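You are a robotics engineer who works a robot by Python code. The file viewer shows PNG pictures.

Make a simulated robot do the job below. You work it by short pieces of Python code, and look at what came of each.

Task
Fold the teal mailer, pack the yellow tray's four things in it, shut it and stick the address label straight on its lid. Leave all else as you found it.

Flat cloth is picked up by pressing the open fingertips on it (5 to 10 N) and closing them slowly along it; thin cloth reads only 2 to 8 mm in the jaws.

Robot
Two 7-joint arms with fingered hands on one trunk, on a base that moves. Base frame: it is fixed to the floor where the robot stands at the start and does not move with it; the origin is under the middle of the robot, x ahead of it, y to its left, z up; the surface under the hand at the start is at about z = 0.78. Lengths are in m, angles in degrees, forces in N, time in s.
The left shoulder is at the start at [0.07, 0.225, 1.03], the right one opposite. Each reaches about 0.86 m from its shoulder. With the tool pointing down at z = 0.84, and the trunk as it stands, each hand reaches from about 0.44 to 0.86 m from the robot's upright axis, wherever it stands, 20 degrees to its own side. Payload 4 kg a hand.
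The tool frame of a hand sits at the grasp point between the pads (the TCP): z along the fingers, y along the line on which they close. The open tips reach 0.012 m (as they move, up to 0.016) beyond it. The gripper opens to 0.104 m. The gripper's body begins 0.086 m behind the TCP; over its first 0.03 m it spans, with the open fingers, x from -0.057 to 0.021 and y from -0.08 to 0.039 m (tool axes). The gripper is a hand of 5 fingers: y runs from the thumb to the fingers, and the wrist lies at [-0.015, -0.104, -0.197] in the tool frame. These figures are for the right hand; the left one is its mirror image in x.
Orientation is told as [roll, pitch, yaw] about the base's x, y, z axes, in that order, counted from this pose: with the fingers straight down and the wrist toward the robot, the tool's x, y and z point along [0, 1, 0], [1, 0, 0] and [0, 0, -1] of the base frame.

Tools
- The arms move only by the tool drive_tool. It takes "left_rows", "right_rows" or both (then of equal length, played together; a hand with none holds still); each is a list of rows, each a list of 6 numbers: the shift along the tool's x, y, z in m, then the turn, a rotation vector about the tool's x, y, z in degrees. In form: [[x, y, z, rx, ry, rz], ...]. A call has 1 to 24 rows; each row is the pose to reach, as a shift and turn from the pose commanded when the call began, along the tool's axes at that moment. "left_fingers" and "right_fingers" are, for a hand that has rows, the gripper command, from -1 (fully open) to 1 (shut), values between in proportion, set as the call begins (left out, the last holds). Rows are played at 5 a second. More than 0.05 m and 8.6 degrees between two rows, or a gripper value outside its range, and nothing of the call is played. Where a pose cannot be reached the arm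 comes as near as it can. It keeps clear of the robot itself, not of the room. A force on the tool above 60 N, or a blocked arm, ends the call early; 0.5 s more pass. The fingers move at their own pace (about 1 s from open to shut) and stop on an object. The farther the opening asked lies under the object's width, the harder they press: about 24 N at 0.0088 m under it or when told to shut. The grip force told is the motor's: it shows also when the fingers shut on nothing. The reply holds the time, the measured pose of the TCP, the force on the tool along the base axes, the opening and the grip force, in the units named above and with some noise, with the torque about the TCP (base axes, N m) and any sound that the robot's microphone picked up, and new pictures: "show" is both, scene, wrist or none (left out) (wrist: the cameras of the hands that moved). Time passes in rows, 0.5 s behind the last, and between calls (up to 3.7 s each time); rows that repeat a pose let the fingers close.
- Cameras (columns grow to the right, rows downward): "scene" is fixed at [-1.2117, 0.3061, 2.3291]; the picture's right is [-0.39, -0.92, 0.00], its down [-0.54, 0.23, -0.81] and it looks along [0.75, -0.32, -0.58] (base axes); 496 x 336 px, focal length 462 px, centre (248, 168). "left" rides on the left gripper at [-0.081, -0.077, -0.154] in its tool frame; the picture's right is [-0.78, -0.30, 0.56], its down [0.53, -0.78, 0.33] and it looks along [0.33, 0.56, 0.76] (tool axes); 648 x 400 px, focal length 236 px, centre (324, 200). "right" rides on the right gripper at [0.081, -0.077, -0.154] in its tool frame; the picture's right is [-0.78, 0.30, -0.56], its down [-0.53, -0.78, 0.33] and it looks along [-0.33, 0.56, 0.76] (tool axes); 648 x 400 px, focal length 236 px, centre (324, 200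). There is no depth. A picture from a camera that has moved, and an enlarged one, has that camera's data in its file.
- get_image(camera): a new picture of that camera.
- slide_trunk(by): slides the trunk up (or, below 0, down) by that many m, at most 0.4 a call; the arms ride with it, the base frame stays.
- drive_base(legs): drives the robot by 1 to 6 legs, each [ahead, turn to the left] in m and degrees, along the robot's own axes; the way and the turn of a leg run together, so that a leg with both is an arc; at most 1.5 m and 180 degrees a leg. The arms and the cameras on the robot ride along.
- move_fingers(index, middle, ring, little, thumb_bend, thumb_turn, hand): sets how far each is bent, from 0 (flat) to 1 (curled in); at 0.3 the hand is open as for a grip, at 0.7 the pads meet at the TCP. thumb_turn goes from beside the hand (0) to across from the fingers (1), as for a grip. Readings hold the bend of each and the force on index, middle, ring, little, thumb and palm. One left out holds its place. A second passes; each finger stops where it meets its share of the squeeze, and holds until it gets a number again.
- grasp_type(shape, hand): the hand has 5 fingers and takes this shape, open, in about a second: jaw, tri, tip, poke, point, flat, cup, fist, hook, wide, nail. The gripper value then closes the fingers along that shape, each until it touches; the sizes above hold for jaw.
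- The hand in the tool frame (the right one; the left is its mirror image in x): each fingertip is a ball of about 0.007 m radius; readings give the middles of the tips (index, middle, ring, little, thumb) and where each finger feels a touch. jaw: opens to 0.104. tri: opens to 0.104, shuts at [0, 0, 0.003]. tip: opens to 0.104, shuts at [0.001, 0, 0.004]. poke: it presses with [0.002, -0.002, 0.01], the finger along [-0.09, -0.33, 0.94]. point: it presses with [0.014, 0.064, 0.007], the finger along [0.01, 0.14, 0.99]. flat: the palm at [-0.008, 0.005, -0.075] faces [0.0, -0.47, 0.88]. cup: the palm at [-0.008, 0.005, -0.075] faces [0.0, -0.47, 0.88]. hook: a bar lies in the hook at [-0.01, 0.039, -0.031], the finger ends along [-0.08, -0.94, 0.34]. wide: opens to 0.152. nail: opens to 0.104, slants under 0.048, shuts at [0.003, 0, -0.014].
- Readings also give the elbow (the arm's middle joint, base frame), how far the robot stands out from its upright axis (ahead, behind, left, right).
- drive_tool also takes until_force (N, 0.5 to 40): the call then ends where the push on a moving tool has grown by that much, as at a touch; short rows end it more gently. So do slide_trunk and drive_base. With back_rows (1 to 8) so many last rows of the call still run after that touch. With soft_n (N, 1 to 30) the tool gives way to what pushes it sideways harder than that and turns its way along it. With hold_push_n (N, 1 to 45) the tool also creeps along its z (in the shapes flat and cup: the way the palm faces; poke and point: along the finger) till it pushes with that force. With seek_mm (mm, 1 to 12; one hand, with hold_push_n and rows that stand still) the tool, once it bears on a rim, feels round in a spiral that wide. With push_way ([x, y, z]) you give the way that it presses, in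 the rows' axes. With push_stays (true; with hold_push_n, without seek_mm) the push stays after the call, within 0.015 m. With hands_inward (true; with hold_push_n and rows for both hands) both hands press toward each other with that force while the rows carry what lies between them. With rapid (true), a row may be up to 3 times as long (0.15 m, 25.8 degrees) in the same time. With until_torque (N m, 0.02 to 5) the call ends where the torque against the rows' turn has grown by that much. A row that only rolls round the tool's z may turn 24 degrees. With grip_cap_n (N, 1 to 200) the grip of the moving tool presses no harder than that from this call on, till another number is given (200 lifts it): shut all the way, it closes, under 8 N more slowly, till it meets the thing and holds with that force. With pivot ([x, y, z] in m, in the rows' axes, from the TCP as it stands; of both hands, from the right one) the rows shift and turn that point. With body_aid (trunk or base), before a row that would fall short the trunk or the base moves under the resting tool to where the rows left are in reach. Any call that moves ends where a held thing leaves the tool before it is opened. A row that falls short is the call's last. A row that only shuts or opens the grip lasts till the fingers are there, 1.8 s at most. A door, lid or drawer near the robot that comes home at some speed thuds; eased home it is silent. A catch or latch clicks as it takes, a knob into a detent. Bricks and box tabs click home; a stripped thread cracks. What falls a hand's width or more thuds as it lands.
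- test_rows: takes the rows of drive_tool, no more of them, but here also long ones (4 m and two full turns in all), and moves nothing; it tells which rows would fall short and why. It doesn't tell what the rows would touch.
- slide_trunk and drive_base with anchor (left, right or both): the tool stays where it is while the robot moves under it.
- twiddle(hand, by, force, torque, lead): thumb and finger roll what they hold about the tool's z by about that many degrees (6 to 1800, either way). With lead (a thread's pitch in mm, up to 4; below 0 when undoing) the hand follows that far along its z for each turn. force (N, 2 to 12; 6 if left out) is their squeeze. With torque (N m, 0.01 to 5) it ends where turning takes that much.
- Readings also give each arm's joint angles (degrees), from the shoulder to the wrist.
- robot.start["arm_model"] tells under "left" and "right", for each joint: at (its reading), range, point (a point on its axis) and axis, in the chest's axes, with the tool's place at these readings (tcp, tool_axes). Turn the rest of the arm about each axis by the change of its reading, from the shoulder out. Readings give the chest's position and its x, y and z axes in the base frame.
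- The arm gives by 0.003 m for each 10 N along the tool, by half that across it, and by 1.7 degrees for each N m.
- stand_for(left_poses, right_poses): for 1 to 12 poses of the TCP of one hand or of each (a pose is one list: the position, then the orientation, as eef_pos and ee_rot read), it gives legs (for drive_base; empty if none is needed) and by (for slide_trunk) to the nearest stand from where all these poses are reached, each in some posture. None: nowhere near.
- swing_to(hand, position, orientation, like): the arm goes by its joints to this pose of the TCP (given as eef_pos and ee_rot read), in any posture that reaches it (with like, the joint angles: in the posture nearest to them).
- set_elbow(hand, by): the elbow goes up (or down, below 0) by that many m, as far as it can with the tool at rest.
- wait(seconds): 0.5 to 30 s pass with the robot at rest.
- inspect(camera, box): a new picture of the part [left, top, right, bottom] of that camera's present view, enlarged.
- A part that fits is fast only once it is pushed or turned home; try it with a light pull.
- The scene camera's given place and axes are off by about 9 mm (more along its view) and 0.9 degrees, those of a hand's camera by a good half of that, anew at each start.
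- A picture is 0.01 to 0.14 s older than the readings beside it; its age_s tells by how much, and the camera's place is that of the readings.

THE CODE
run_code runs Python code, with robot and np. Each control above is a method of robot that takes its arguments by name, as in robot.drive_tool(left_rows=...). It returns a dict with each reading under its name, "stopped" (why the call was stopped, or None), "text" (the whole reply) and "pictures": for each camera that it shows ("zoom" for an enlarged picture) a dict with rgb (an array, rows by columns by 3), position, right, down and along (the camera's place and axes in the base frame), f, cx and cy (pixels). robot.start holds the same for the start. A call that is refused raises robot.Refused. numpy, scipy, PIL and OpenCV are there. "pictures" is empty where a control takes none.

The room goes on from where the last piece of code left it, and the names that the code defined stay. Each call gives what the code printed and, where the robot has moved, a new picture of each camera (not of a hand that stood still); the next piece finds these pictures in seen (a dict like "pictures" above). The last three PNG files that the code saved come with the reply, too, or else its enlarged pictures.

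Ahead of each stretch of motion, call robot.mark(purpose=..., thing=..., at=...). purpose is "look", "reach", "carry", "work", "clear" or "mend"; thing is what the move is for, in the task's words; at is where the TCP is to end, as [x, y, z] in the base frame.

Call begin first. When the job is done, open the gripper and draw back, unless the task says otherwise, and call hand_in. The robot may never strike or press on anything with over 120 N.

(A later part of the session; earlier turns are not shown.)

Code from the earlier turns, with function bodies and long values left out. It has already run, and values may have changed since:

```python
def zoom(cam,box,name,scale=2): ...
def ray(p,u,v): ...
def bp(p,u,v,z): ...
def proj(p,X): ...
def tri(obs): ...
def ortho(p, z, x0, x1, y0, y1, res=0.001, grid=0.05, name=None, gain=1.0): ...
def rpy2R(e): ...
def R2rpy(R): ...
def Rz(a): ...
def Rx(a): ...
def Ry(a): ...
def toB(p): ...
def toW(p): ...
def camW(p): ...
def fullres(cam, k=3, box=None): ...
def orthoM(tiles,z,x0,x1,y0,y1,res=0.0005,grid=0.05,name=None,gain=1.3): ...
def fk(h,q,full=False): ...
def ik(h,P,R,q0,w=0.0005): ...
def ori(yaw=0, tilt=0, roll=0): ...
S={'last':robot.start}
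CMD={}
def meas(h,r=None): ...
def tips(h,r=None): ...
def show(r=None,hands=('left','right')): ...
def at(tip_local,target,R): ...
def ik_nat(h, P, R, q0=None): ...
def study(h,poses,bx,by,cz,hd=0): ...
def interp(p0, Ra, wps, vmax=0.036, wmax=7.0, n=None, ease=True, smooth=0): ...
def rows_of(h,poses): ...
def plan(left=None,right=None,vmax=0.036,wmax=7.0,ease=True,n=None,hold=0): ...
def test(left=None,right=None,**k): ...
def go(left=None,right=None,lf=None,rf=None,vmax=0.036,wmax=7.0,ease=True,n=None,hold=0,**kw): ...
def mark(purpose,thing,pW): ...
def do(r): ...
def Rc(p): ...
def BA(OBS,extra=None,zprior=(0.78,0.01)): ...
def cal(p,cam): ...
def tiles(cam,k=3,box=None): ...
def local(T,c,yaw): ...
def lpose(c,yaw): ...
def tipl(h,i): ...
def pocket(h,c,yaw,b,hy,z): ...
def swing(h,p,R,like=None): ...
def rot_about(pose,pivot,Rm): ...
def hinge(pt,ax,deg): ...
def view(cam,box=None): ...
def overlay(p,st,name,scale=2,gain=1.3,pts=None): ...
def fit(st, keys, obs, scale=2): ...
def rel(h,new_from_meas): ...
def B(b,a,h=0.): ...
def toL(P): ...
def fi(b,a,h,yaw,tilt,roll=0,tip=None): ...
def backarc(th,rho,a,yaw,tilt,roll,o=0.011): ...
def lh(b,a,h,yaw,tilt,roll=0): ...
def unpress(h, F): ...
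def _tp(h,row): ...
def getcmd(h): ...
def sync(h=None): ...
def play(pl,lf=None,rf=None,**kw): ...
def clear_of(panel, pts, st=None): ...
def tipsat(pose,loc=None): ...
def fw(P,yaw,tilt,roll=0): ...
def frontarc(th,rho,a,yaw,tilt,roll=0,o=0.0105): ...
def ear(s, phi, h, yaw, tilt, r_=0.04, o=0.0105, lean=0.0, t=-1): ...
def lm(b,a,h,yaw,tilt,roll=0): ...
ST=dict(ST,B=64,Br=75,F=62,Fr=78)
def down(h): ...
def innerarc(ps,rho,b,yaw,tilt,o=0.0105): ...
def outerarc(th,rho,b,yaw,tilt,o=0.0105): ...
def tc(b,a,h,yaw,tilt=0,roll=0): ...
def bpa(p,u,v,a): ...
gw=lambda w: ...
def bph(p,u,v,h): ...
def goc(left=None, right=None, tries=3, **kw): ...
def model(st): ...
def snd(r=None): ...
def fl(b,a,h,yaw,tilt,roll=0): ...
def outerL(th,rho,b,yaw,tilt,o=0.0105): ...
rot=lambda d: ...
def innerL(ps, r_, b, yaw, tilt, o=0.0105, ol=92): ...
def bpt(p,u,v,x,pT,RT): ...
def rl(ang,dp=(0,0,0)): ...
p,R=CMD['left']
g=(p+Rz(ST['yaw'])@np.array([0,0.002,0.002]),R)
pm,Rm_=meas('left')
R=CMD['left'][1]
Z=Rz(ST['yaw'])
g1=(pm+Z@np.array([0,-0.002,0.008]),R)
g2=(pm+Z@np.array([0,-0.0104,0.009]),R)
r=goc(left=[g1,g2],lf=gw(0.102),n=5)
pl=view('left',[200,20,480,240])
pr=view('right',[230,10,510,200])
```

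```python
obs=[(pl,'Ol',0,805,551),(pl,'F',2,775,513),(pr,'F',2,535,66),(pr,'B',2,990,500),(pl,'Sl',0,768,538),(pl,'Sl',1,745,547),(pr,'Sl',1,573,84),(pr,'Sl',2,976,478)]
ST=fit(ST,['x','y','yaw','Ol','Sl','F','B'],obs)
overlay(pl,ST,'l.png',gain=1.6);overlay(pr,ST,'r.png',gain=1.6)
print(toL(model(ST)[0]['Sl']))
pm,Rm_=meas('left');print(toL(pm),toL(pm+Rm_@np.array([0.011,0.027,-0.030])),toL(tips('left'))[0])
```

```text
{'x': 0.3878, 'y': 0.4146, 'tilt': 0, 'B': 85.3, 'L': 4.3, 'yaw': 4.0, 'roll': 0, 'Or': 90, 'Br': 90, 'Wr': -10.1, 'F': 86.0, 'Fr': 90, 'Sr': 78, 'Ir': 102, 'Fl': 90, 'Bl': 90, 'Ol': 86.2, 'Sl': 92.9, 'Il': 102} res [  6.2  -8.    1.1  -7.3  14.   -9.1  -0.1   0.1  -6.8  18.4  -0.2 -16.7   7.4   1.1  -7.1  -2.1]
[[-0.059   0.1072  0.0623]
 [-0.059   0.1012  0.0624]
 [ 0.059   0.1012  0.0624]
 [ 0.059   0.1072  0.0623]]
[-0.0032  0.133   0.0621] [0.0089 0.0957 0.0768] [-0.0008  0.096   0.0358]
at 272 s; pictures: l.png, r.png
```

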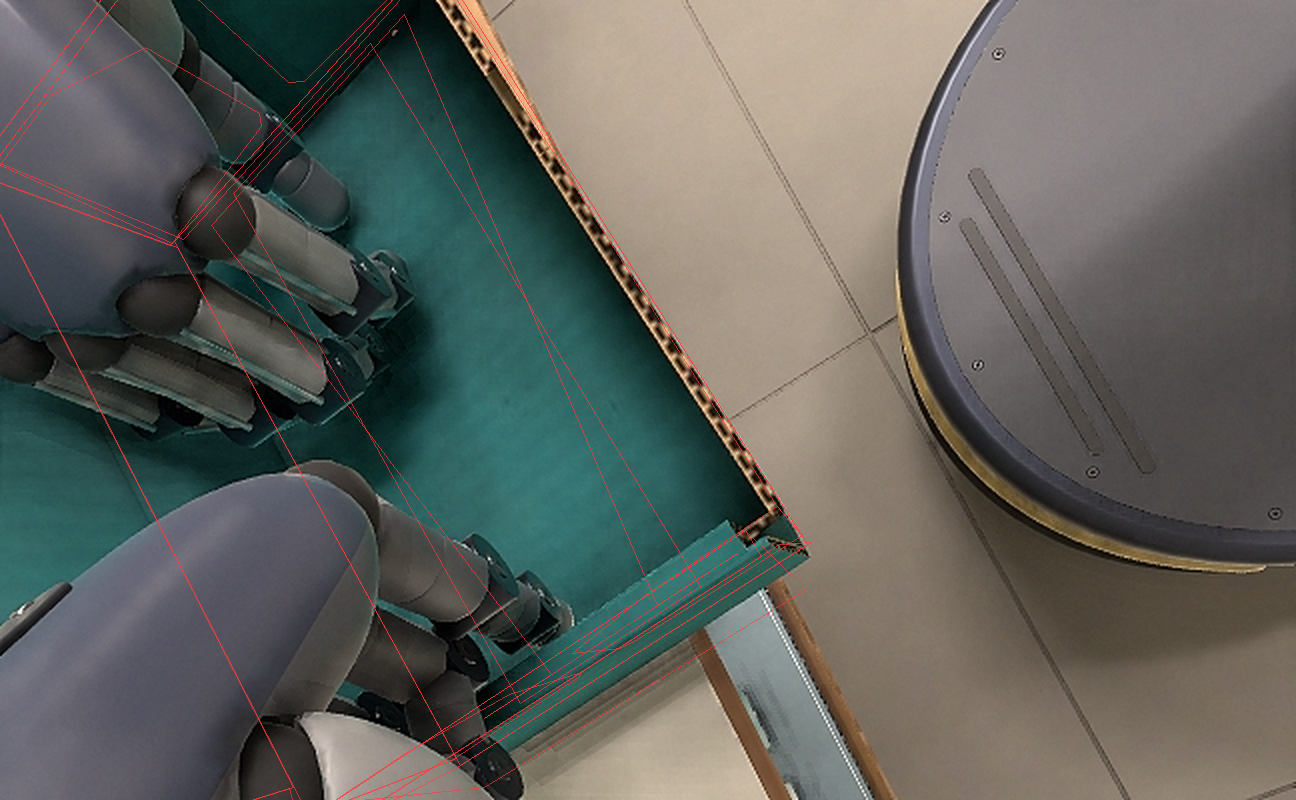

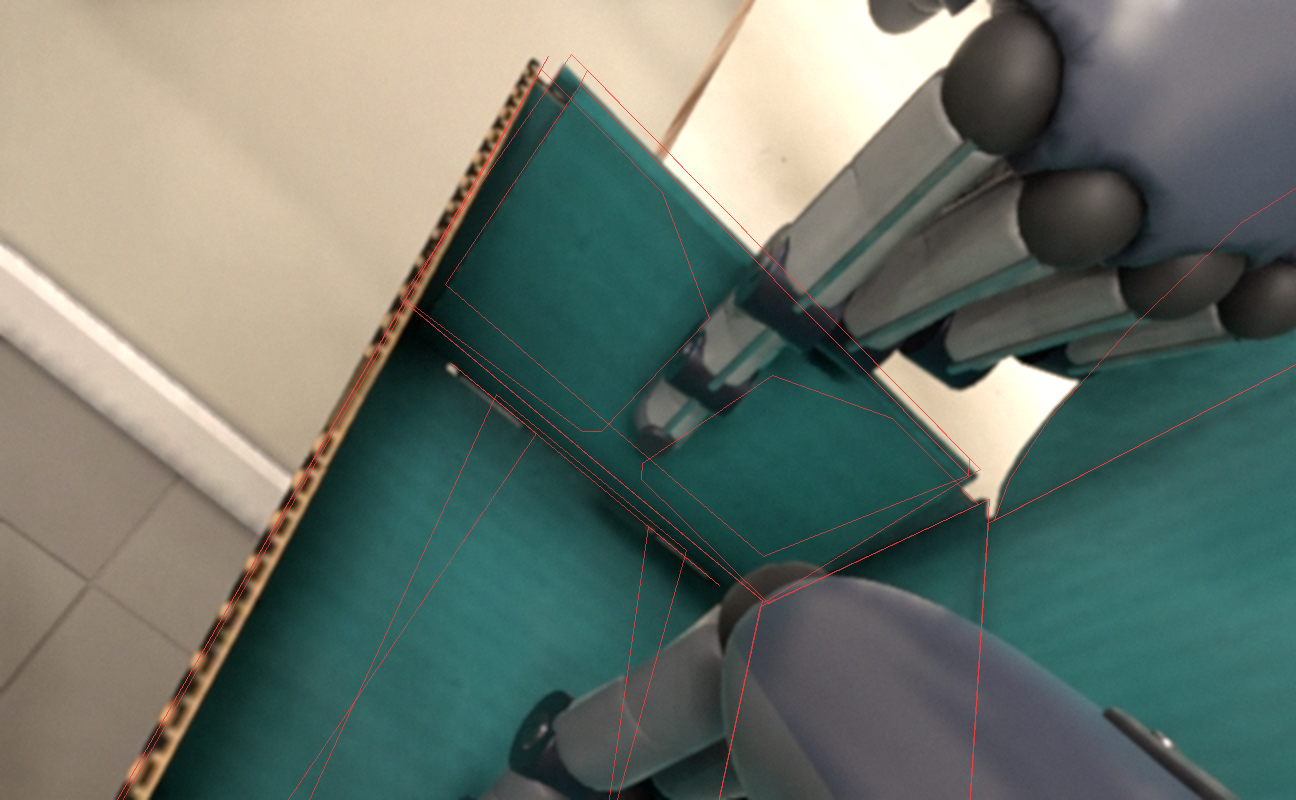

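```python
a=view('left',[270,150,390,245]);b=view('right',[330,15,460,145])
overlay(a,None,'l.png',gain=1.8);overlay(b,None,'r.png',gain=1.8)
print(a['rgb'].shape,b['rgb'].shape)
```

```text
(400, 648, 3) (400, 648, 3)
at 274 s; pictures: l.png, r.png
```

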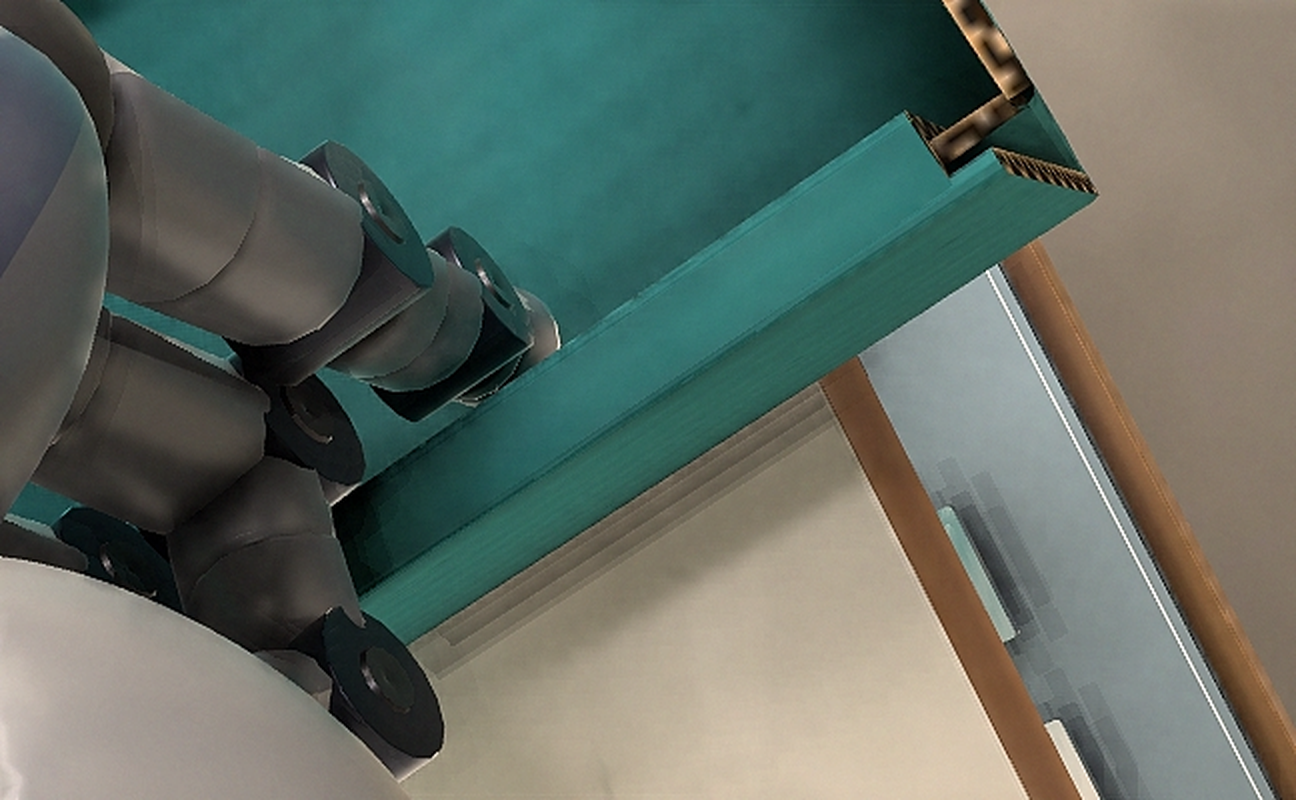

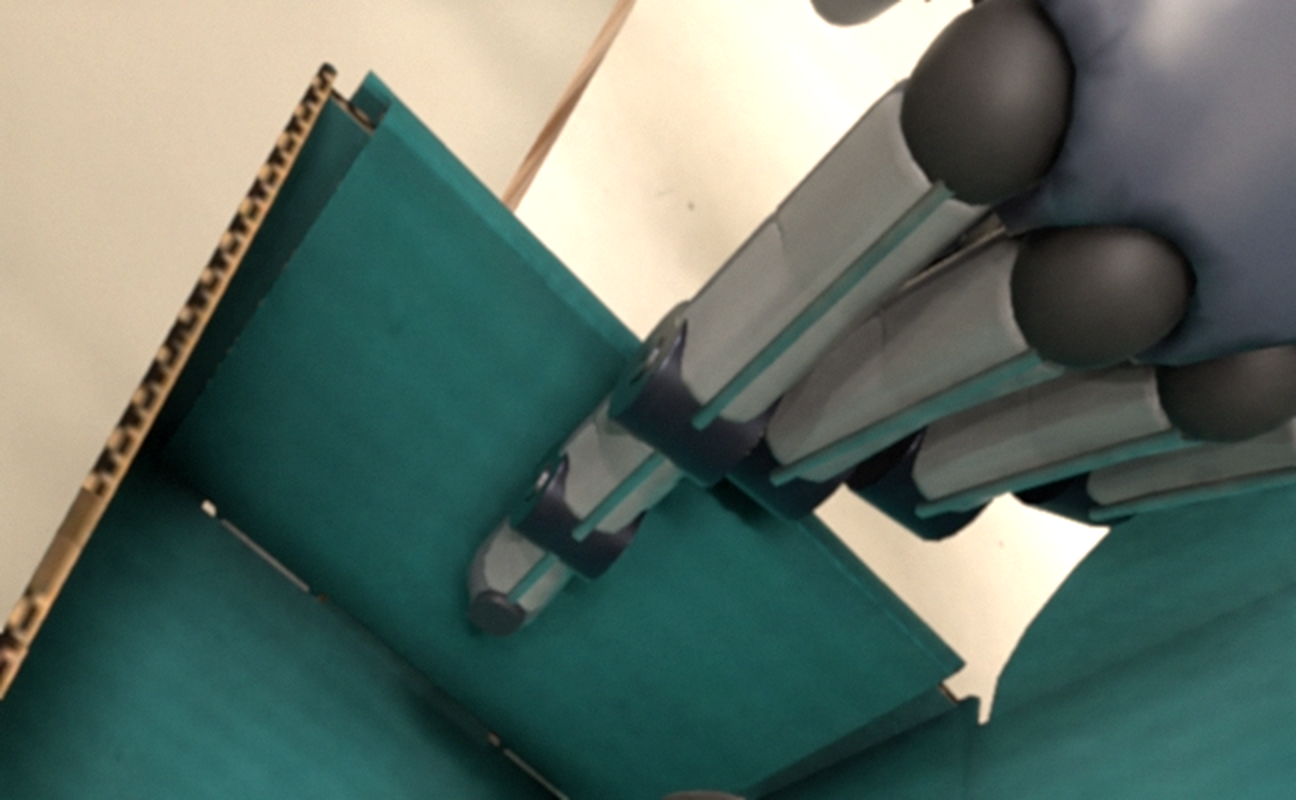

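```python
for nm,o in dict(inner=[(a,905/2,112/2),(b,388/2,108/2)],outer=[(a,995/2,148/2),(b,372/2,72/2)],Ftop=[(a,1028/2,92/2),(b,328/2,68/2)]).items():
    X,e=tri(o);print(nm,toL(X),e)
print('strip in',bph(a,905,112,0.065),bph(a,335,507,0.065),'out',bph(a,950,180,0.064),bph(a,360,597,0.064))
pm,Rm_=meas('left')
# middle PIP hub: on the plane x_tool = 0.002
o,d=ray(a,310/2,410/2);n=Rm_[:,0];t=((pm+n*0.002)-o)@n/(d@n);X=o+t*d;print('hub',toL(X),Rm_.T@(X-pm))
o,d=ray(a,388/2,682/2);t=((pm+n*0.002)-o)@n/(d@n);X=o+t*d;print('dip',toL(X),Rm_.T@(X-pm))
```

```text
inner [-0.0584  0.0965  0.063 ] [np.float64(0.001057775586709177), np.float64(0.0010577755867093403)]
outer [-0.0625  0.103   0.0615] [np.float64(0.0006630528117450257), np.float64(0.0006630528117449048)]
Ftop [-0.0672  0.1002  0.0593] [np.float64(0.0008373648054132575), np.float64(0.000837364805413317)]
strip in [-0.0576  0.0968  0.065 ] [0.0071 0.0977 0.065 ] out [-0.0577  0.1035  0.064 ] [0.01   0.1061 0.064 ]
hub [0.0002 0.0906 0.0729] [ 0.002   0.033  -0.0289]
dip [-0.001   0.1162  0.0862] [ 0.002   0.0041 -0.0291]
at 274 s; pictures: none, as the robot has not moved
```

```python
sync('left');p,R=CMD['left'];Z=Rz(ST['yaw'])
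g=(p+Z@np.array([-0.004,0.0078,0.002]),R)
r=goc(left=[g],n=2)
print(toL(meas('left')[0]),r['left_finger forces'],r['left_bend'])
r=go(left=[g],n=1,hold=9,hold_push_n=22,push_way=down('left'))
show(r);print(r['left_bend'],toL(meas('left')[0]),toL(tips('left'))[0])
a=view('left',[270,150,390,245]);b=view('right',[330,15,460,145])
overlay(a,None,'l.png',gain=1.8);overlay(b,None,'r.png',gain=1.8)
```

```text
[-0.0091  0.1405  0.0637] [0.5, 0.1, 0.0, 0.0, 0.0, 0.0] [0.3, 0.93, 0.95, 0.96, 0.33, 0.97]
t 280.1 stopped: None | base [-0.0451  0.3964] -0.4 chest z 1.2005
left p [0.3688 0.5525 0.8392] rpy [  2.2  25.3 -83.3] F [-3.3  2.6 23.1] M [-0.96 -0.38 -0.14] w 0.097 gf 0.0 ff [0.9, 22.5, 0.0, 0.0, 0.0, 0.1]
    q [29.1, 30.7, -39.6, 113.8, -129.7, 101.8, 147.5] elbow [0.1804 0.7765 0.956 ]
right p [0.3945 0.3674 0.7952] rpy [ 0.6  3.9 92.1] F [ 3.4 -1.  21.3] M [ 0.35  0.21 -0.01] w 0.0211 gf 0.1 ff [21.1, 0.5, 0.1, 0.0, 0.1, 0.0]
    q [60.8, 32.8, -87.6, 97.0, 82.6, -51.3, -34.1] elbow [0.2783 0.0101 1.0609]
  >> left_mean force: [-0.65, 1.72, 19.24]
  >> left_touch: [[0.0006, 0.0496, 0.0048], [0.0127, 0.0347, -0.0229], -, -, -]
  >> right_mean force: [-0.44, -2.31, 21.26]
  >> right_touch: [[0.0093, 0.0179, 0.0123], [-0.0072, 0.0148, 0.0119], -, -, -]
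  >> left joints allow a turn about the tool's z of: [150.0, -30.0]
  >> heard: click, click
[0.31, 0.93, 0.95, 0.96, 0.33, 0.97] [-0.0094  0.1389  0.0567] [-0.0065  0.0898  0.03  ]
at 280 s; pictures: scene, left, l.png, r.png
```

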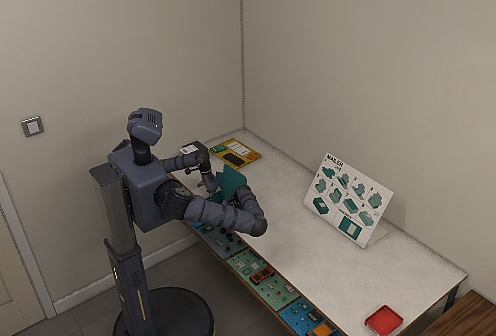

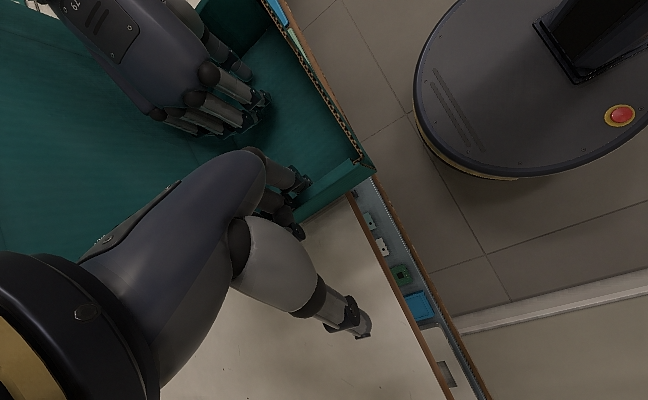

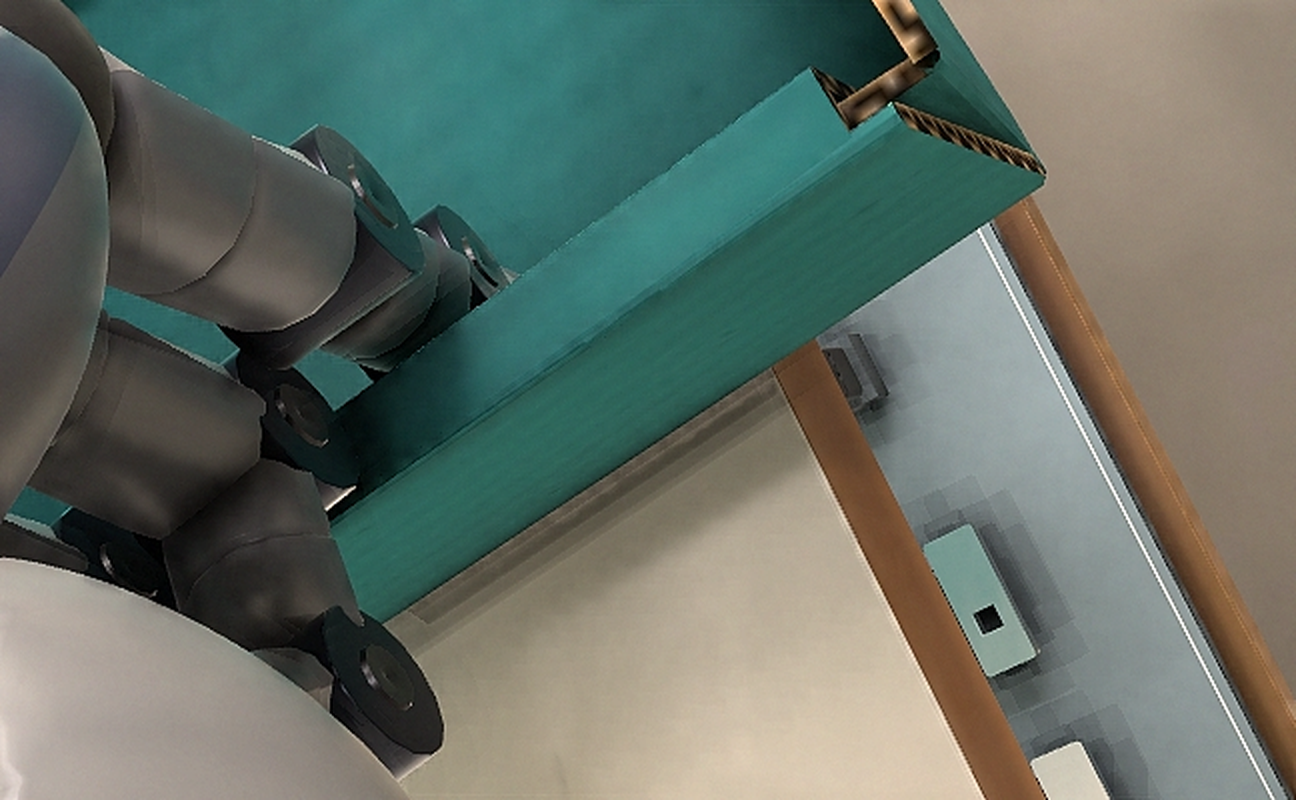

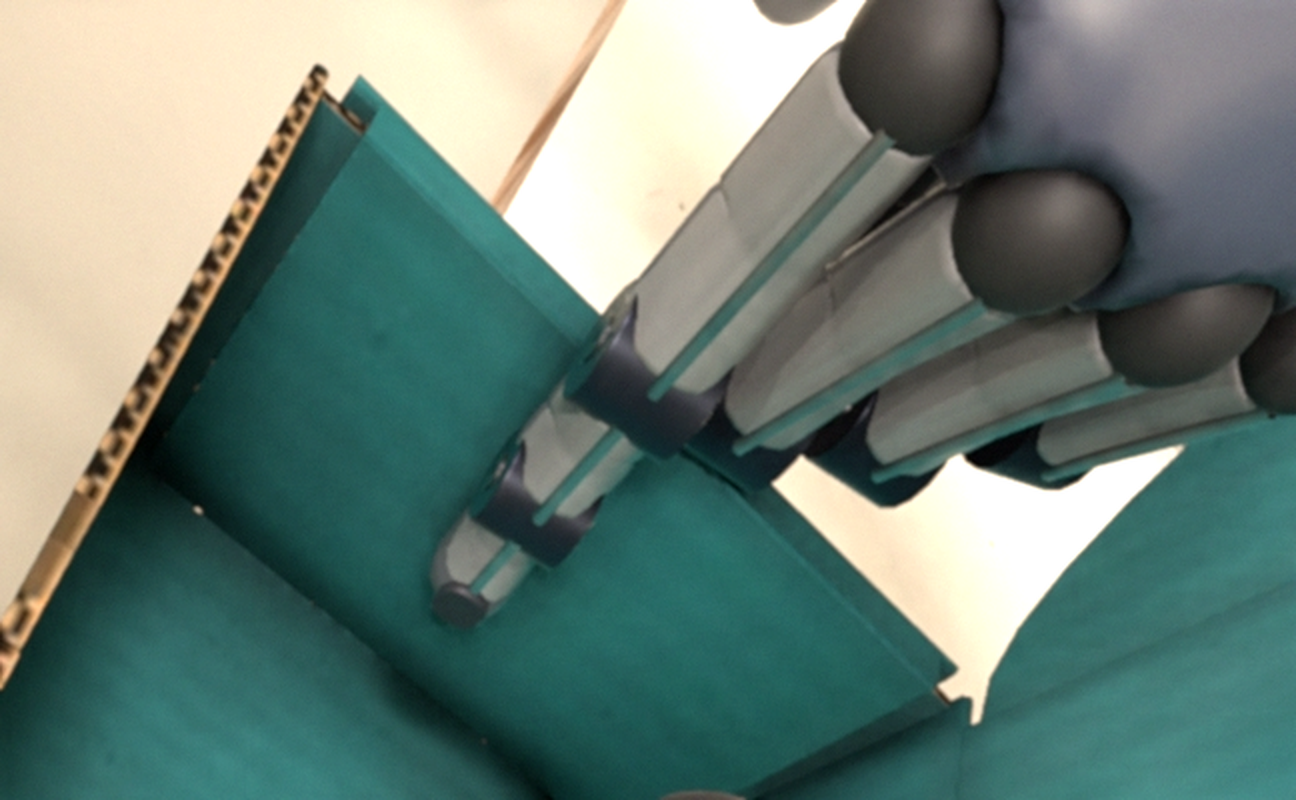

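```python
pt=view('scene',[196,128,278,183.5]);overlay(pt,None,'t.png',gain=1.5)
pp=view('scene',[170,125,230,165.6]);overlay(pp,None,'p.png',gain=1.5)
print(pt['rgb'].shape,pt['position'])
print(robot.start['chest position'],S['last']['stands out'])
```

```text
(336, 496, 3) [-0.5995 -1.0921  2.3381]
[0.0001, 0.0006, 1.0295] [0.512, 0.27, 0.46, 0.453]
at 280 s; pictures: t.png, p.png
```

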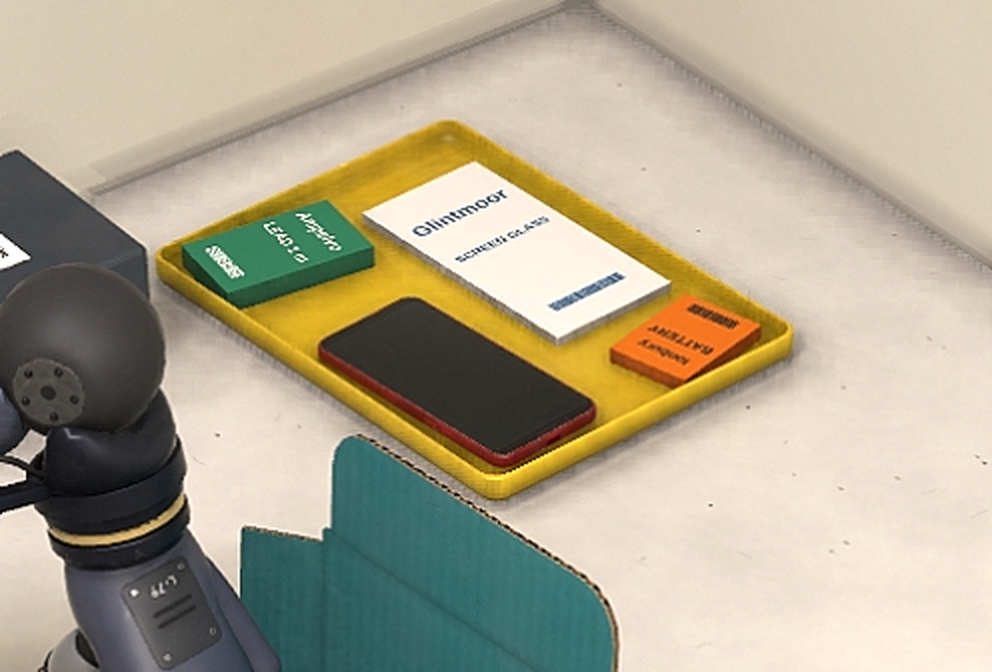

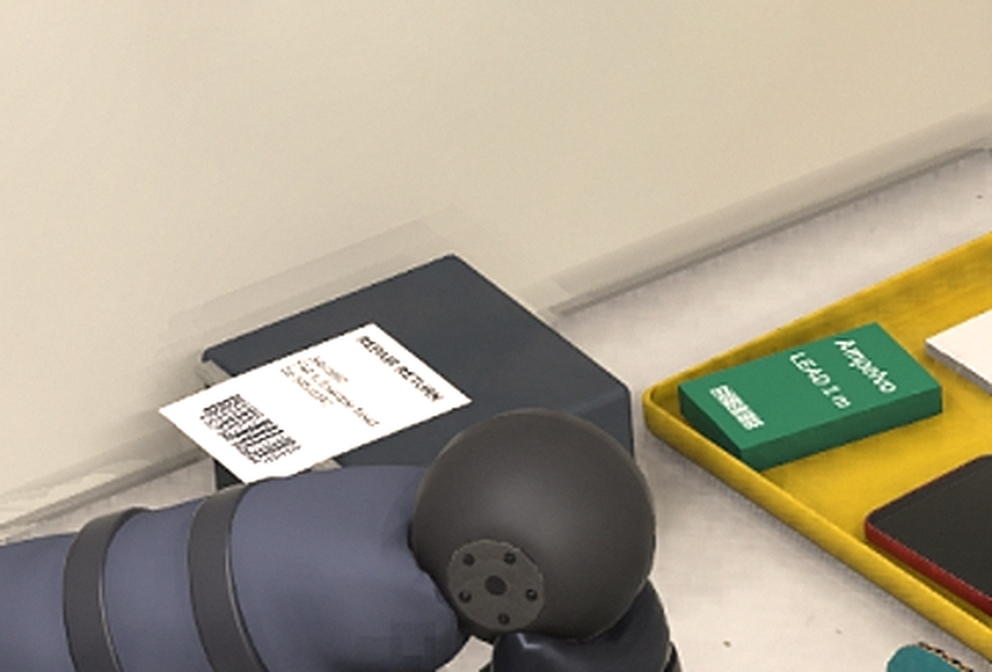

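```python
def quad(p,uv,z,s=2):
    P=np.array([bp(p,u/s,v/s,z) for u,v in uv]);c=P.mean(0)
    e=[P[(i+1)%4]-P[i] for i in range(4)]
    print(' c',c,'sides',np.round([np.linalg.norm(x) for x in e],4),'dirs',np.round([np.degrees(np.arctan2(x[1],x[0])) for x in e],1));print(P[:,:2].round(4).tolist())
    return P
print('glass');Pg=quad(pt,[(362,212),(475,162),(671,282),(558,334)],0.7915)
print('phone');Pp=quad(pt,[(314,341),(412,292),(603,404),(503,456)],0.7915)
print('lead');Pl=quad(pt,[(183,242),(327,199),(375,247),(230,291)],0.800)
print('batt');Pb=quad(pt,[(610,344),(686,293),(762,316),(684,369)],0.795)
print('tray');Pt=quad(pt,[(152,252),(449,117),(799,327),(497,481)],0.800)
print('label');Pa=quad(pp,[(159,411),(374,323),(472,401),(255,490)],0.85)
for nm,(u,v0,v1),P in [('lead',(375,247,263),Pl[2]),('batt',(610,344,358),Pb[0]),('glass',(558,334,344),Pg[3]),('tray',(497,481,500),Pt[3]),('phone',(503,455,466),Pp[3])]:
    d=(proj(pt,P-[0,0,0.01])-proj(pt,P))*2;print(nm,'thick',(v1-v0)/d[1]*0.01)
for nm,(u,v) in dict(a=(201,353),b=(452,255),c=(631,388)).items(): print(nm,bp(pp,u/2,v/2,0.85))
print('printer foot',bp(pt,150/2,300/2,0.78))
```

```text
glass
 c [0.8109 0.8577 0.7915] sides [0.0746 0.1549 0.0734 0.1544] dirs [   2.1  -86.5 -178.3   93.9]
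[[0.7686, 0.9335], [0.8432, 0.9363], [0.8526, 0.7816], [0.7792, 0.7795]]
phone
 c [0.7195 0.7835 0.7915] sides [0.0647 0.1407 0.0652 0.1402] dirs [   5.   -84.1 -175.4   95.7]
[[0.6802, 0.8505], [0.7446, 0.8562], [0.7591, 0.7163], [0.6941, 0.7111]]
lead
 c [0.7102 0.9237 0.8   ] sides [0.082  0.0532 0.0818 0.0532] dirs [ -8.7 -97.8 171.3  82.4]
[[0.6732, 0.9562], [0.7543, 0.9439], [0.747, 0.8911], [0.6662, 0.9035]]
batt
 c [0.8279 0.7381 0.795 ] sides [0.0595 0.0436 0.0612 0.0431] dirs [  12.4  -67.4 -167.8  110.4]
[[0.7909, 0.7519], [0.849, 0.7647], [0.8657, 0.7244], [0.8059, 0.7115]]
tray
 c [0.7621 0.8284 0.8   ] sides [0.196  0.2711 0.1973 0.2726] dirs [   3.4  -86.2 -176.2   93.5]
[[0.6556, 0.9583], [0.8512, 0.9699], [0.8691, 0.6993], [0.6723, 0.6862]]
label
 c [0.5199 0.9578 0.85  ] sides [0.0921 0.0669 0.0916 0.0658] dirs [   1.3  -90.4 -179.4   90.1]
[[0.4739, 0.9899], [0.566, 0.992], [0.5656, 0.9251], [0.474, 0.9241]]
lead thick 0.009697698126978275
batt thick 0.008388640537888152
glass thick 0.006014928590916136
tray thick 0.011147245378953112
phone thick 0.006509999526569855
a [0.5059 1.014  0.85  ]
b [0.6138 1.014  0.85  ]
c [0.6151 0.8965 0.85  ]
printer foot [0.646 0.948 0.78 ]
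at 280 s; pictures: none, as the robot has not moved
```

```python
ps=view('scene',[130,170,330,305]);overlay(ps,None,'s.png',gain=1.6)
pl=view('left');overlay(pl,None,'l.png',gain=1.5)
print(pl['position'])
```

```text
[0.2874 0.5464 1.0053]
at 280 s; pictures: s.png, l.png
```

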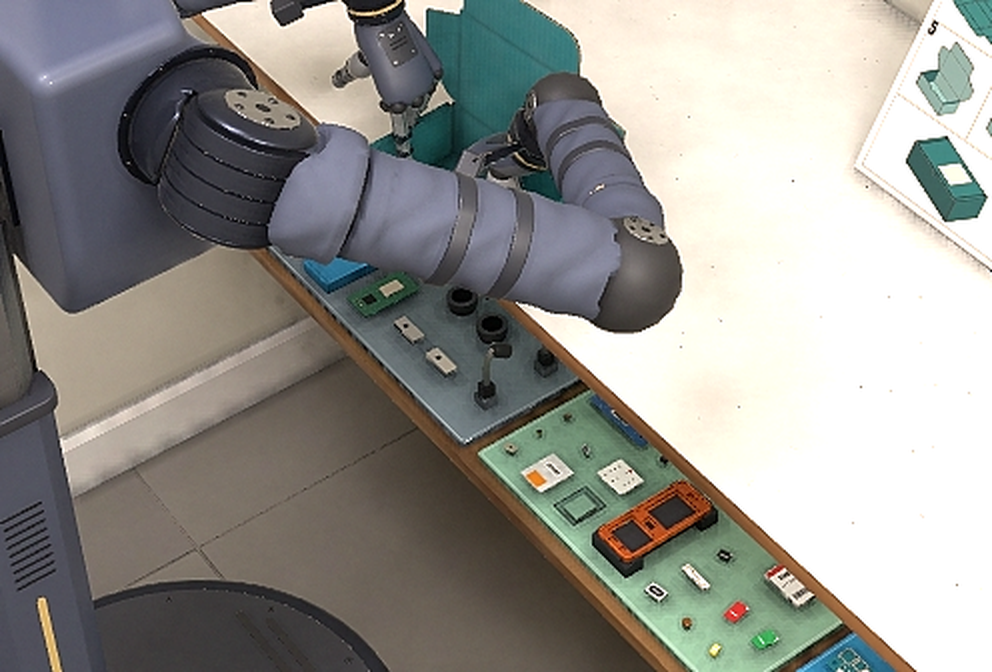

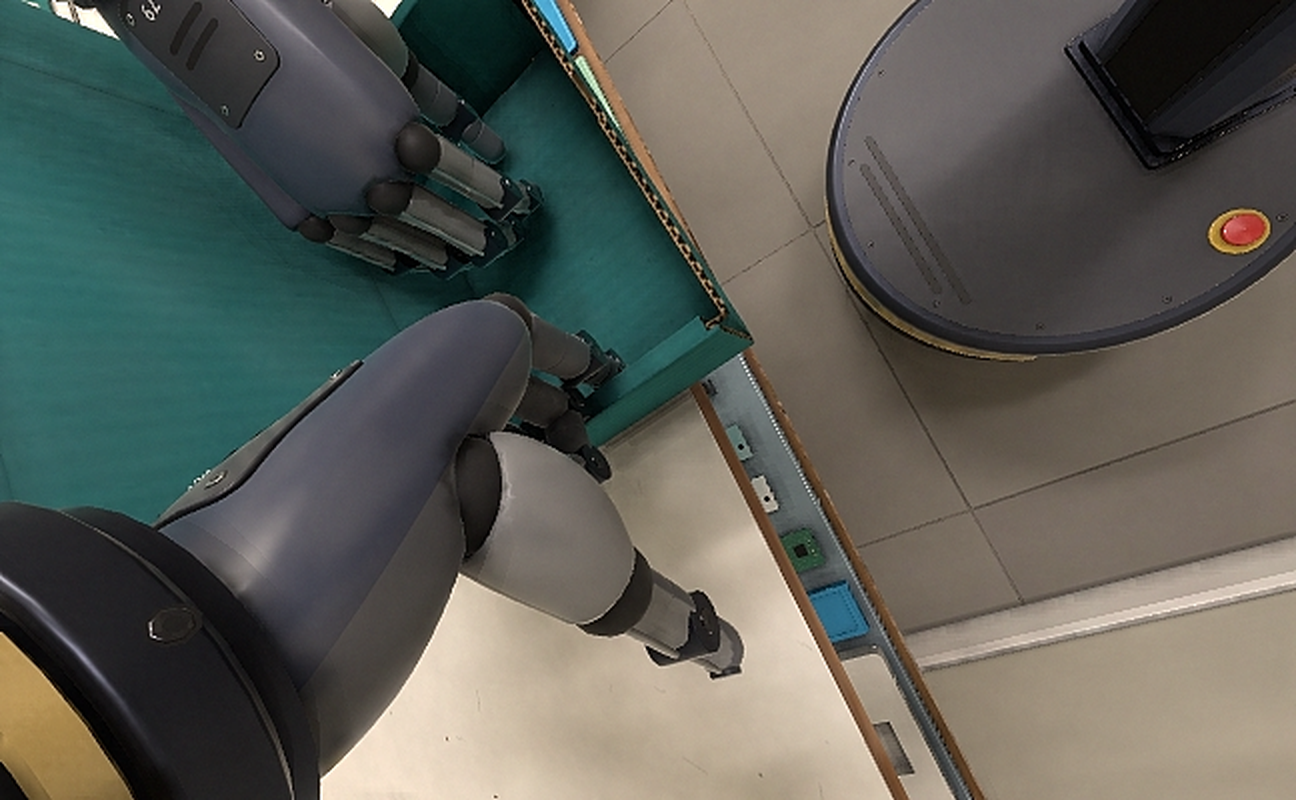

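```python
def xz(p,u,v):
    o,d=ray(p,u/2,v/2);return o[[0,2]],d[[0,2]]
def cross2(a,b):
    t=np.linalg.solve(np.c_[a[1],-b[1]],b[0]-a[0]);return a[0]+t[0]*a[1]
print('shelf',cross2(xz(pl,828,508),xz(ps,470,466)))
print('table',cross2(xz(pl,800,575),xz(ps,660,440)))
for u,v in [(829,190),(1000,340),(1200,305),(880,50)]:
    for z in (0.2,0.3): 
        P=bp(pl,u/2,v/2,z);print(z,P[:2],np.hypot(P[0]+0.045,P[1]-0.396))
poses=[('phone',[0.72,0.783,0.795],ori(5)),('glass',[0.811,0.858,0.795],ori(3)),('batt',[0.828,0.738,0.795],ori(-70)),('batt0',[0.828,0.738,0.795],ori(15)),('lead',[0.71,0.924,0.795],ori(-98)),('lead0',[0.71,0.924,0.795],ori(-8)),('lead82',[0.71,0.924,0.795],ori(82))]
for bx,by,cz,hd in [(0.10,0.396,1.15,0),(0.15,0.396,1.2,0),(0.08,0.39,1.15,-12)]:
    print(bx,by,cz,hd);study('left',poses+[('box',[bx+0.44,0.41,0.80],ori(4+hd))],bx,by,cz,hd)
```

```text
shelf [0.3882 0.4014]
table [0.35   0.7827]
0.2 [0.1925 0.2739] 0.2670552288324633
0.3 [0.2043 0.3077] 0.26444525588224205
0.2 [0.1035 0.5931] 0.24676669854837777
0.3 [0.1263 0.5873] 0.2567949750027007
0.2 [-0.0905  0.6546] 0.26253457297023225
0.3 [-0.0436  0.6411] 0.24512935559869783
0.2 [0.0429 0.1352] 0.2751990337172215
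0.3 [0.0733 0.1863] 0.24076820314502037
0.1 0.396 1.15 0
phone    [ 43.  55. -48.  85.  46. -55.  32.] err 0.000 0.0 elbow [0.32 0.88 1.01] wrist [0.61 0.79 0.99]
glass    [ 58.  39. -44.  43.  59. -50.  -4.] err 0.000 0.0 elbow [0.4  0.82 1.02] wrist [0.71 0.87 0.99]
batt     [ 73.  21. -39.   7.  82. -72. -95.] err 0.023 7.2 elbow [0.47 0.73 1.07] wrist [0.76 0.82 1.  ]
batt0    [ 60.  34. -59.  56.  41. -56.  38.] err 0.000 0.0 elbow [0.42 0.79 1.02] wrist [0.72 0.73 0.99]
lead     [  72.   37.  -46.    7.   83.  -93. -131.] err 0.033 10.7 elbow [0.43 0.81 1.08] wrist [0.68 0.98 1.01]
lead0    [ 39.  56. -32.  61.  74. -53. -21.] err 0.000 0.0 elbow [0.31 0.89 1.01] wrist [0.61 0.95 0.99]
lead82   [ 66.  50. -78.  61.  42. -82. 100.] err 0.000 0.0 elbow [0.38 0.86 1.06] wrist [0.68 0.82 0.99]
box      [  70.   22. -100.  117.   29.  -93.  104.] err 0.000 0.0 elbow [0.46 0.72 1.04] wrist [0.43 0.42 1.  ]
0.15 0.396 1.2 0
phone    [ 27.  56. -40.  91.  40. -52.  35.] err 0.000 0.0 elbow [0.32 0.89 1.03] wrist [0.61 0.79 0.99]
glass    [ 45.  46. -43.  56.  57. -46.   4.] err 0.000 0.0 elbow [0.4  0.85 1.04] wrist [0.71 0.87 0.99]
batt     [ 67.  21. -29.   8.  75. -74. -98.] err 0.009 2.7 elbow [0.51 0.73 1.09] wrist [0.79 0.83 1.  ]
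batt0    [ 49.  39. -53.  68.  34. -56.  44.] err 0.000 0.0 elbow [0.43 0.81 1.03] wrist [0.72 0.73 0.99]
lead     [  65.   39.  -46.    7.   86.  -93. -135.] err 0.022 7.0 elbow [0.47 0.82 1.1 ] wrist [0.7  1.   1.01]
lead0    [ 22.  57. -20.  68.  72. -49. -21.] err 0.000 0.0 elbow [0.31 0.89 1.04] wrist [0.61 0.95 0.99]
lead82   [ 54.  55. -70.  71.  37. -81. 105.] err 0.000 0.0 elbow [0.39 0.88 1.08] wrist [0.68 0.82 0.99]
box      [ 15.   9. -50. 112. -13. -93.  52.] err 0.000 0.0 elbow [0.32 0.66 0.89] wrist [0.48 0.42 1.  ]
0.08 0.39 1.15 -12
phone    [ 24.  70. -34.  88.  51. -49.  35.] err 0.000 0.0 elbow [0.32 0.88 1.05] wrist [0.61 0.79 0.99]
glass    [ 46.  55. -35.  49.  64. -49.  -3.] err 0.000 0.0 elbow [0.4  0.82 1.02] wrist [0.71 0.87 0.99]
batt     [ 70.  34. -28.   7.  76. -76. -97.] err 0.016 5.1 elbow [0.49 0.72 1.07] wrist [0.77 0.83 1.  ]
batt0    [ 54.  52. -55.  63.  45. -54.  41.] err 0.000 0.0 elbow [0.42 0.8  1.03] wrist [0.72 0.73 0.99]
lead     [  68.   52.  -55.    7.   98.  -94. -134.] err 0.031 10.0 elbow [0.45 0.8  1.08] wrist [0.69 0.98 1.01]
lead0    [ 13.  64.  -3.  62.  76. -54. -25.] err 0.000 0.0 elbow [0.31 0.87 1.01] wrist [0.61 0.95 0.99]
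lead82   [ 49.  65. -57.  66.  39. -82.  98.] err 0.000 0.0 elbow [0.38 0.85 1.06] wrist [0.68 0.82 0.99]
box      [ 57.  41. -89. 129.  21. -91.  91.] err 0.000 0.0 elbow [0.45 0.75 1.01] wrist [0.42 0.44 1.  ]
at 280 s; pictures: none, as the robot has not moved
```

```python
sync();Z=Rz(ST['yaw'])
pl_,_=meas('left');pr_,_=meas('right')
gl=(pl_+Z@np.array([0.012,-0.004,0.010]),CMD['left'][1]);gl0=(pl_+Z@np.array([0.001,-0.001,0.007]),CMD['left'][1])
gr=(pr_+Z@np.array([0.0,0.0,0.005]),CMD['right'][1]);gr0=(pr_+Z@np.array([0,0,0.002]),CMD['right'][1])
mark('carry','teal mailer: slide it fully onto the table',gr[0]+[0.145,0,0])
r=goc(left=[gl0,gl],right=[gr0,gr],n=4);show(r)
r=do(robot.drive_base(legs=[[0.145,0]]));sync();show(r)
ST.update(x=ST['x']+0.139,Ol=90,Sl=88,Il=92,Sr=88,Ir=92)
pl=view('left');pr=view('right');overlay(pl,ST,'l.png',gain=1.4);overlay(pr,ST,'r.png',gain=1.4)
```

```text
t 282.0 stopped: None | base [-0.0451  0.3964] -0.4 chest z 1.1996
left p [0.382  0.5498 0.8491] rpy [  1.   27.2 -83.6] F [-0.3 -0.7  0. ] M [-0.01 -0.02 -0.02] w 0.0965 gf 0.0 ff [0.0, 0.0, 0.1, 0.0, 0.0, 0.0]
    q [32.3, 28.8, -40.4, 111.7, -129.2, 105.1, 148.3] elbow [0.1973 0.7697 0.9587]
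right p [0.393  0.3684 0.8012] rpy [ 1.1  5.  92.3] F [-0.2 -0.   1. ] M [ 0.02 -0.01 -0.02] w 0.0212 gf 0.1 ff [0.0, 0.0, 0.1, 0.0, 0.1, 0.1]
    q [61.7, 32.7, -87.7, 98.0, 82.0, -52.9, -32.3] elbow [0.2779 0.0078 1.063 ]
  >> left joints allow a turn about the tool's z of: [150.0, -40.0]
  >> right joints allow a turn about the tool's z of: [120.0, -140.0]
t 287.4 stopped: None | base [0.1028 0.3966] -0.2 chest z 1.2005
left p [0.5271 0.5495 0.8492] rpy [  1.   27.2 -83.6] F [ 0.3  0.3 -0.6] M [ 0.01  0.01 -0.02] w 0.0965 gf 0.2 ff [0.1, 0.0, 0.1, 0.0, 0.1, 0.0]
    q [32.2, 28.9, -40.4, 111.7, -129.2, 105.1, 148.3] elbow [0.345  0.7673 0.9619]
right p [0.5415 0.3663 0.7992] rpy [ 1.1  5.  92.3] F [ 0.   0.8 -0.2] M [-0.03  0.02  0.04] w 0.0212 gf 0.1 ff [0.0, 0.0, 0.0, 0.2, 0.0, 0.0]
    q [61.7, 32.7, -87.7, 98.0, 82.0, -52.9, -32.3] elbow [0.4244 0.0078 1.0629]
at 287 s; pictures: scene, right, left, l.png, r.png
```

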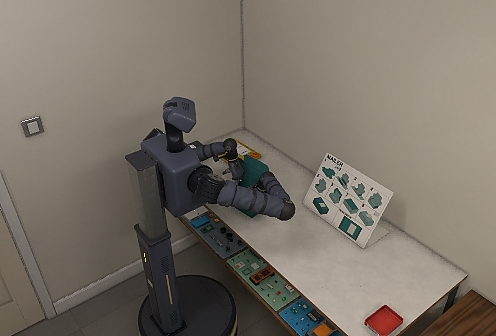

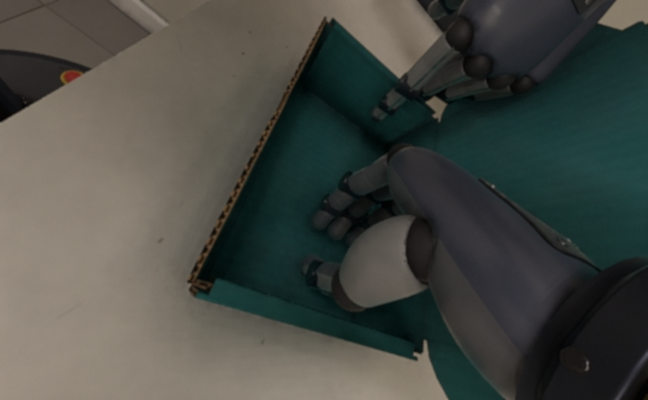

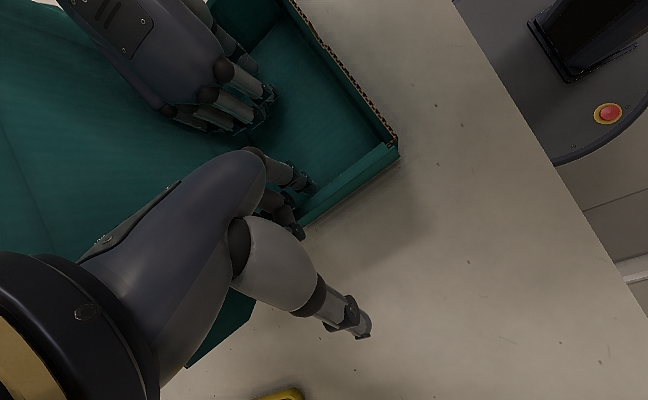

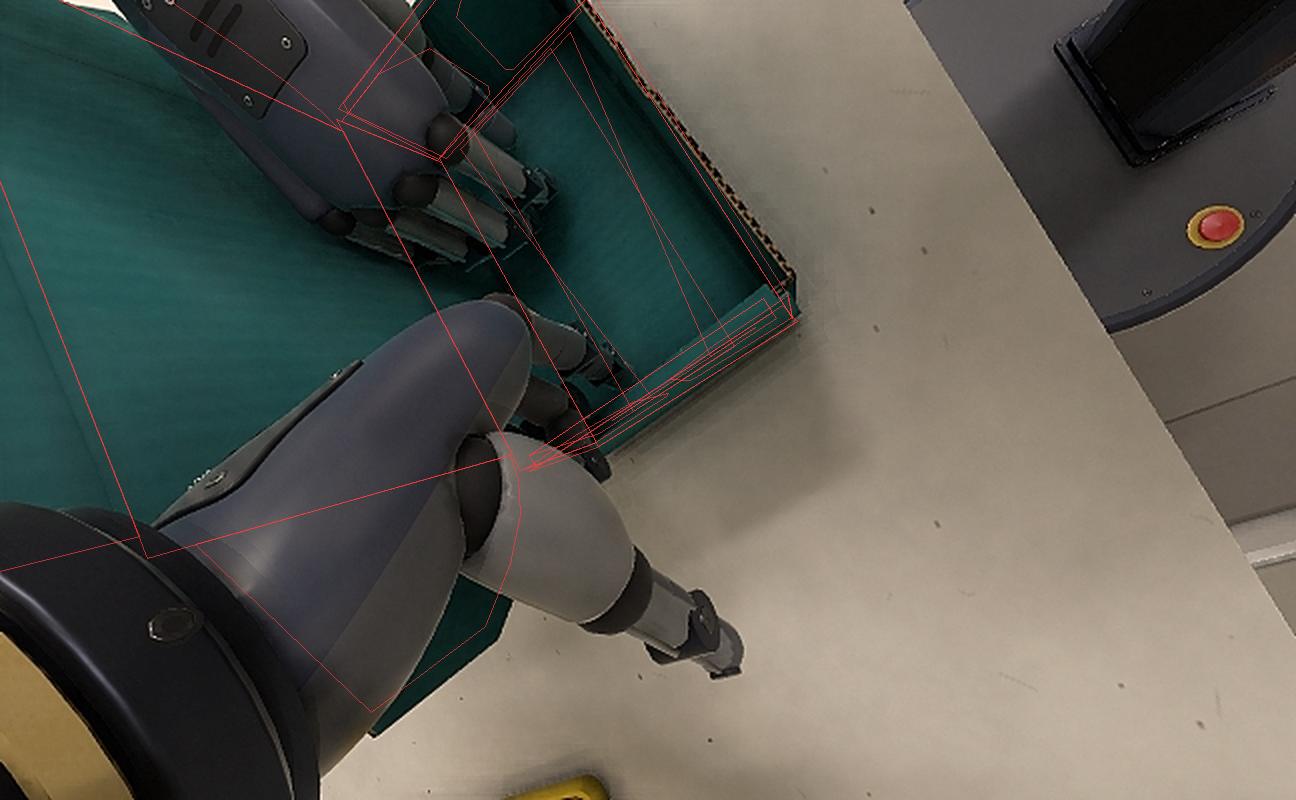

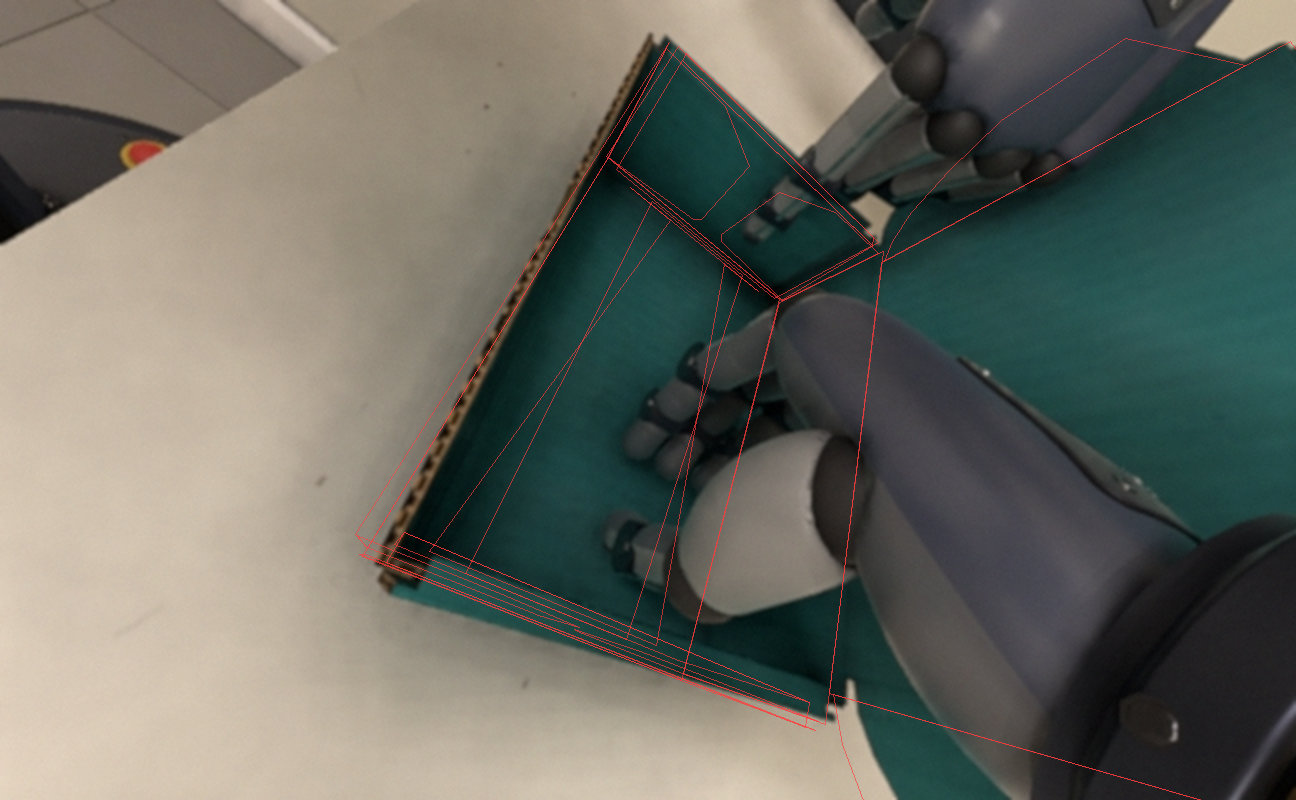

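```python
obs=[(pl,'Ol',0,799,313),(pl,'F',2,791,275),(pr,'F',2,652,38),(pr,'F',1,383,579),(pr,'B',2,882,235),(pr,'B',1,842,700),(pr,'Or',2,831,717),(pr,'Ol',1,667,38),(pr,'L',3,882,248),(pr,'L',0,850,681),(pr,'L',2,1262,56),(pl,'Wl',2,373,736),(pl,'Wl',3,499,640)]
ST=fit(ST,['x','y','yaw','F','B','L','Wl'],obs)
overlay(pl,ST,'l.png',gain=1.4);overlay(pr,ST,'r.png',gain=1.4)
print(toL(meas('left')[0]),toL(meas('right')[0]),toL(tips('right')))
```

```text
{'x': 0.5278, 'y': 0.4153, 'tilt': 0, 'B': 85.7, 'L': -2.4, 'yaw': 8.1, 'roll': 0, 'Or': 90, 'Br': 90, 'Wr': -10.1, 'F': 86.1, 'Fr': 90, 'Sr': 88, 'Ir': 92, 'Fl': 90, 'Bl': 90, 'Ol': 90, 'Sl': 88, 'Il': 92, 'Wl': -3.9} res [ 5.  -6.4  5.4 -1.4  2.4 -1.4  4.7 -7.2 -6.6  1.   3.7  9.5  6.  -0.1 -3.8  1.3 -7.3 -0.3 -2.4 -1.7 25.4 -3.1  3.1  0.  -2.9  0.8]
[0.0182 0.133  0.0667] [ 0.0066 -0.0504  0.0167] [[ 0.0022 -0.0335  0.0115]
 [ 0.0188 -0.0344  0.0109]
 [ 0.0364 -0.0367  0.0148]
 [ 0.0517 -0.0352  0.0266]
 [ 0.0044 -0.0689  0.0162]]
at 287 s; pictures: l.png, r.png
```

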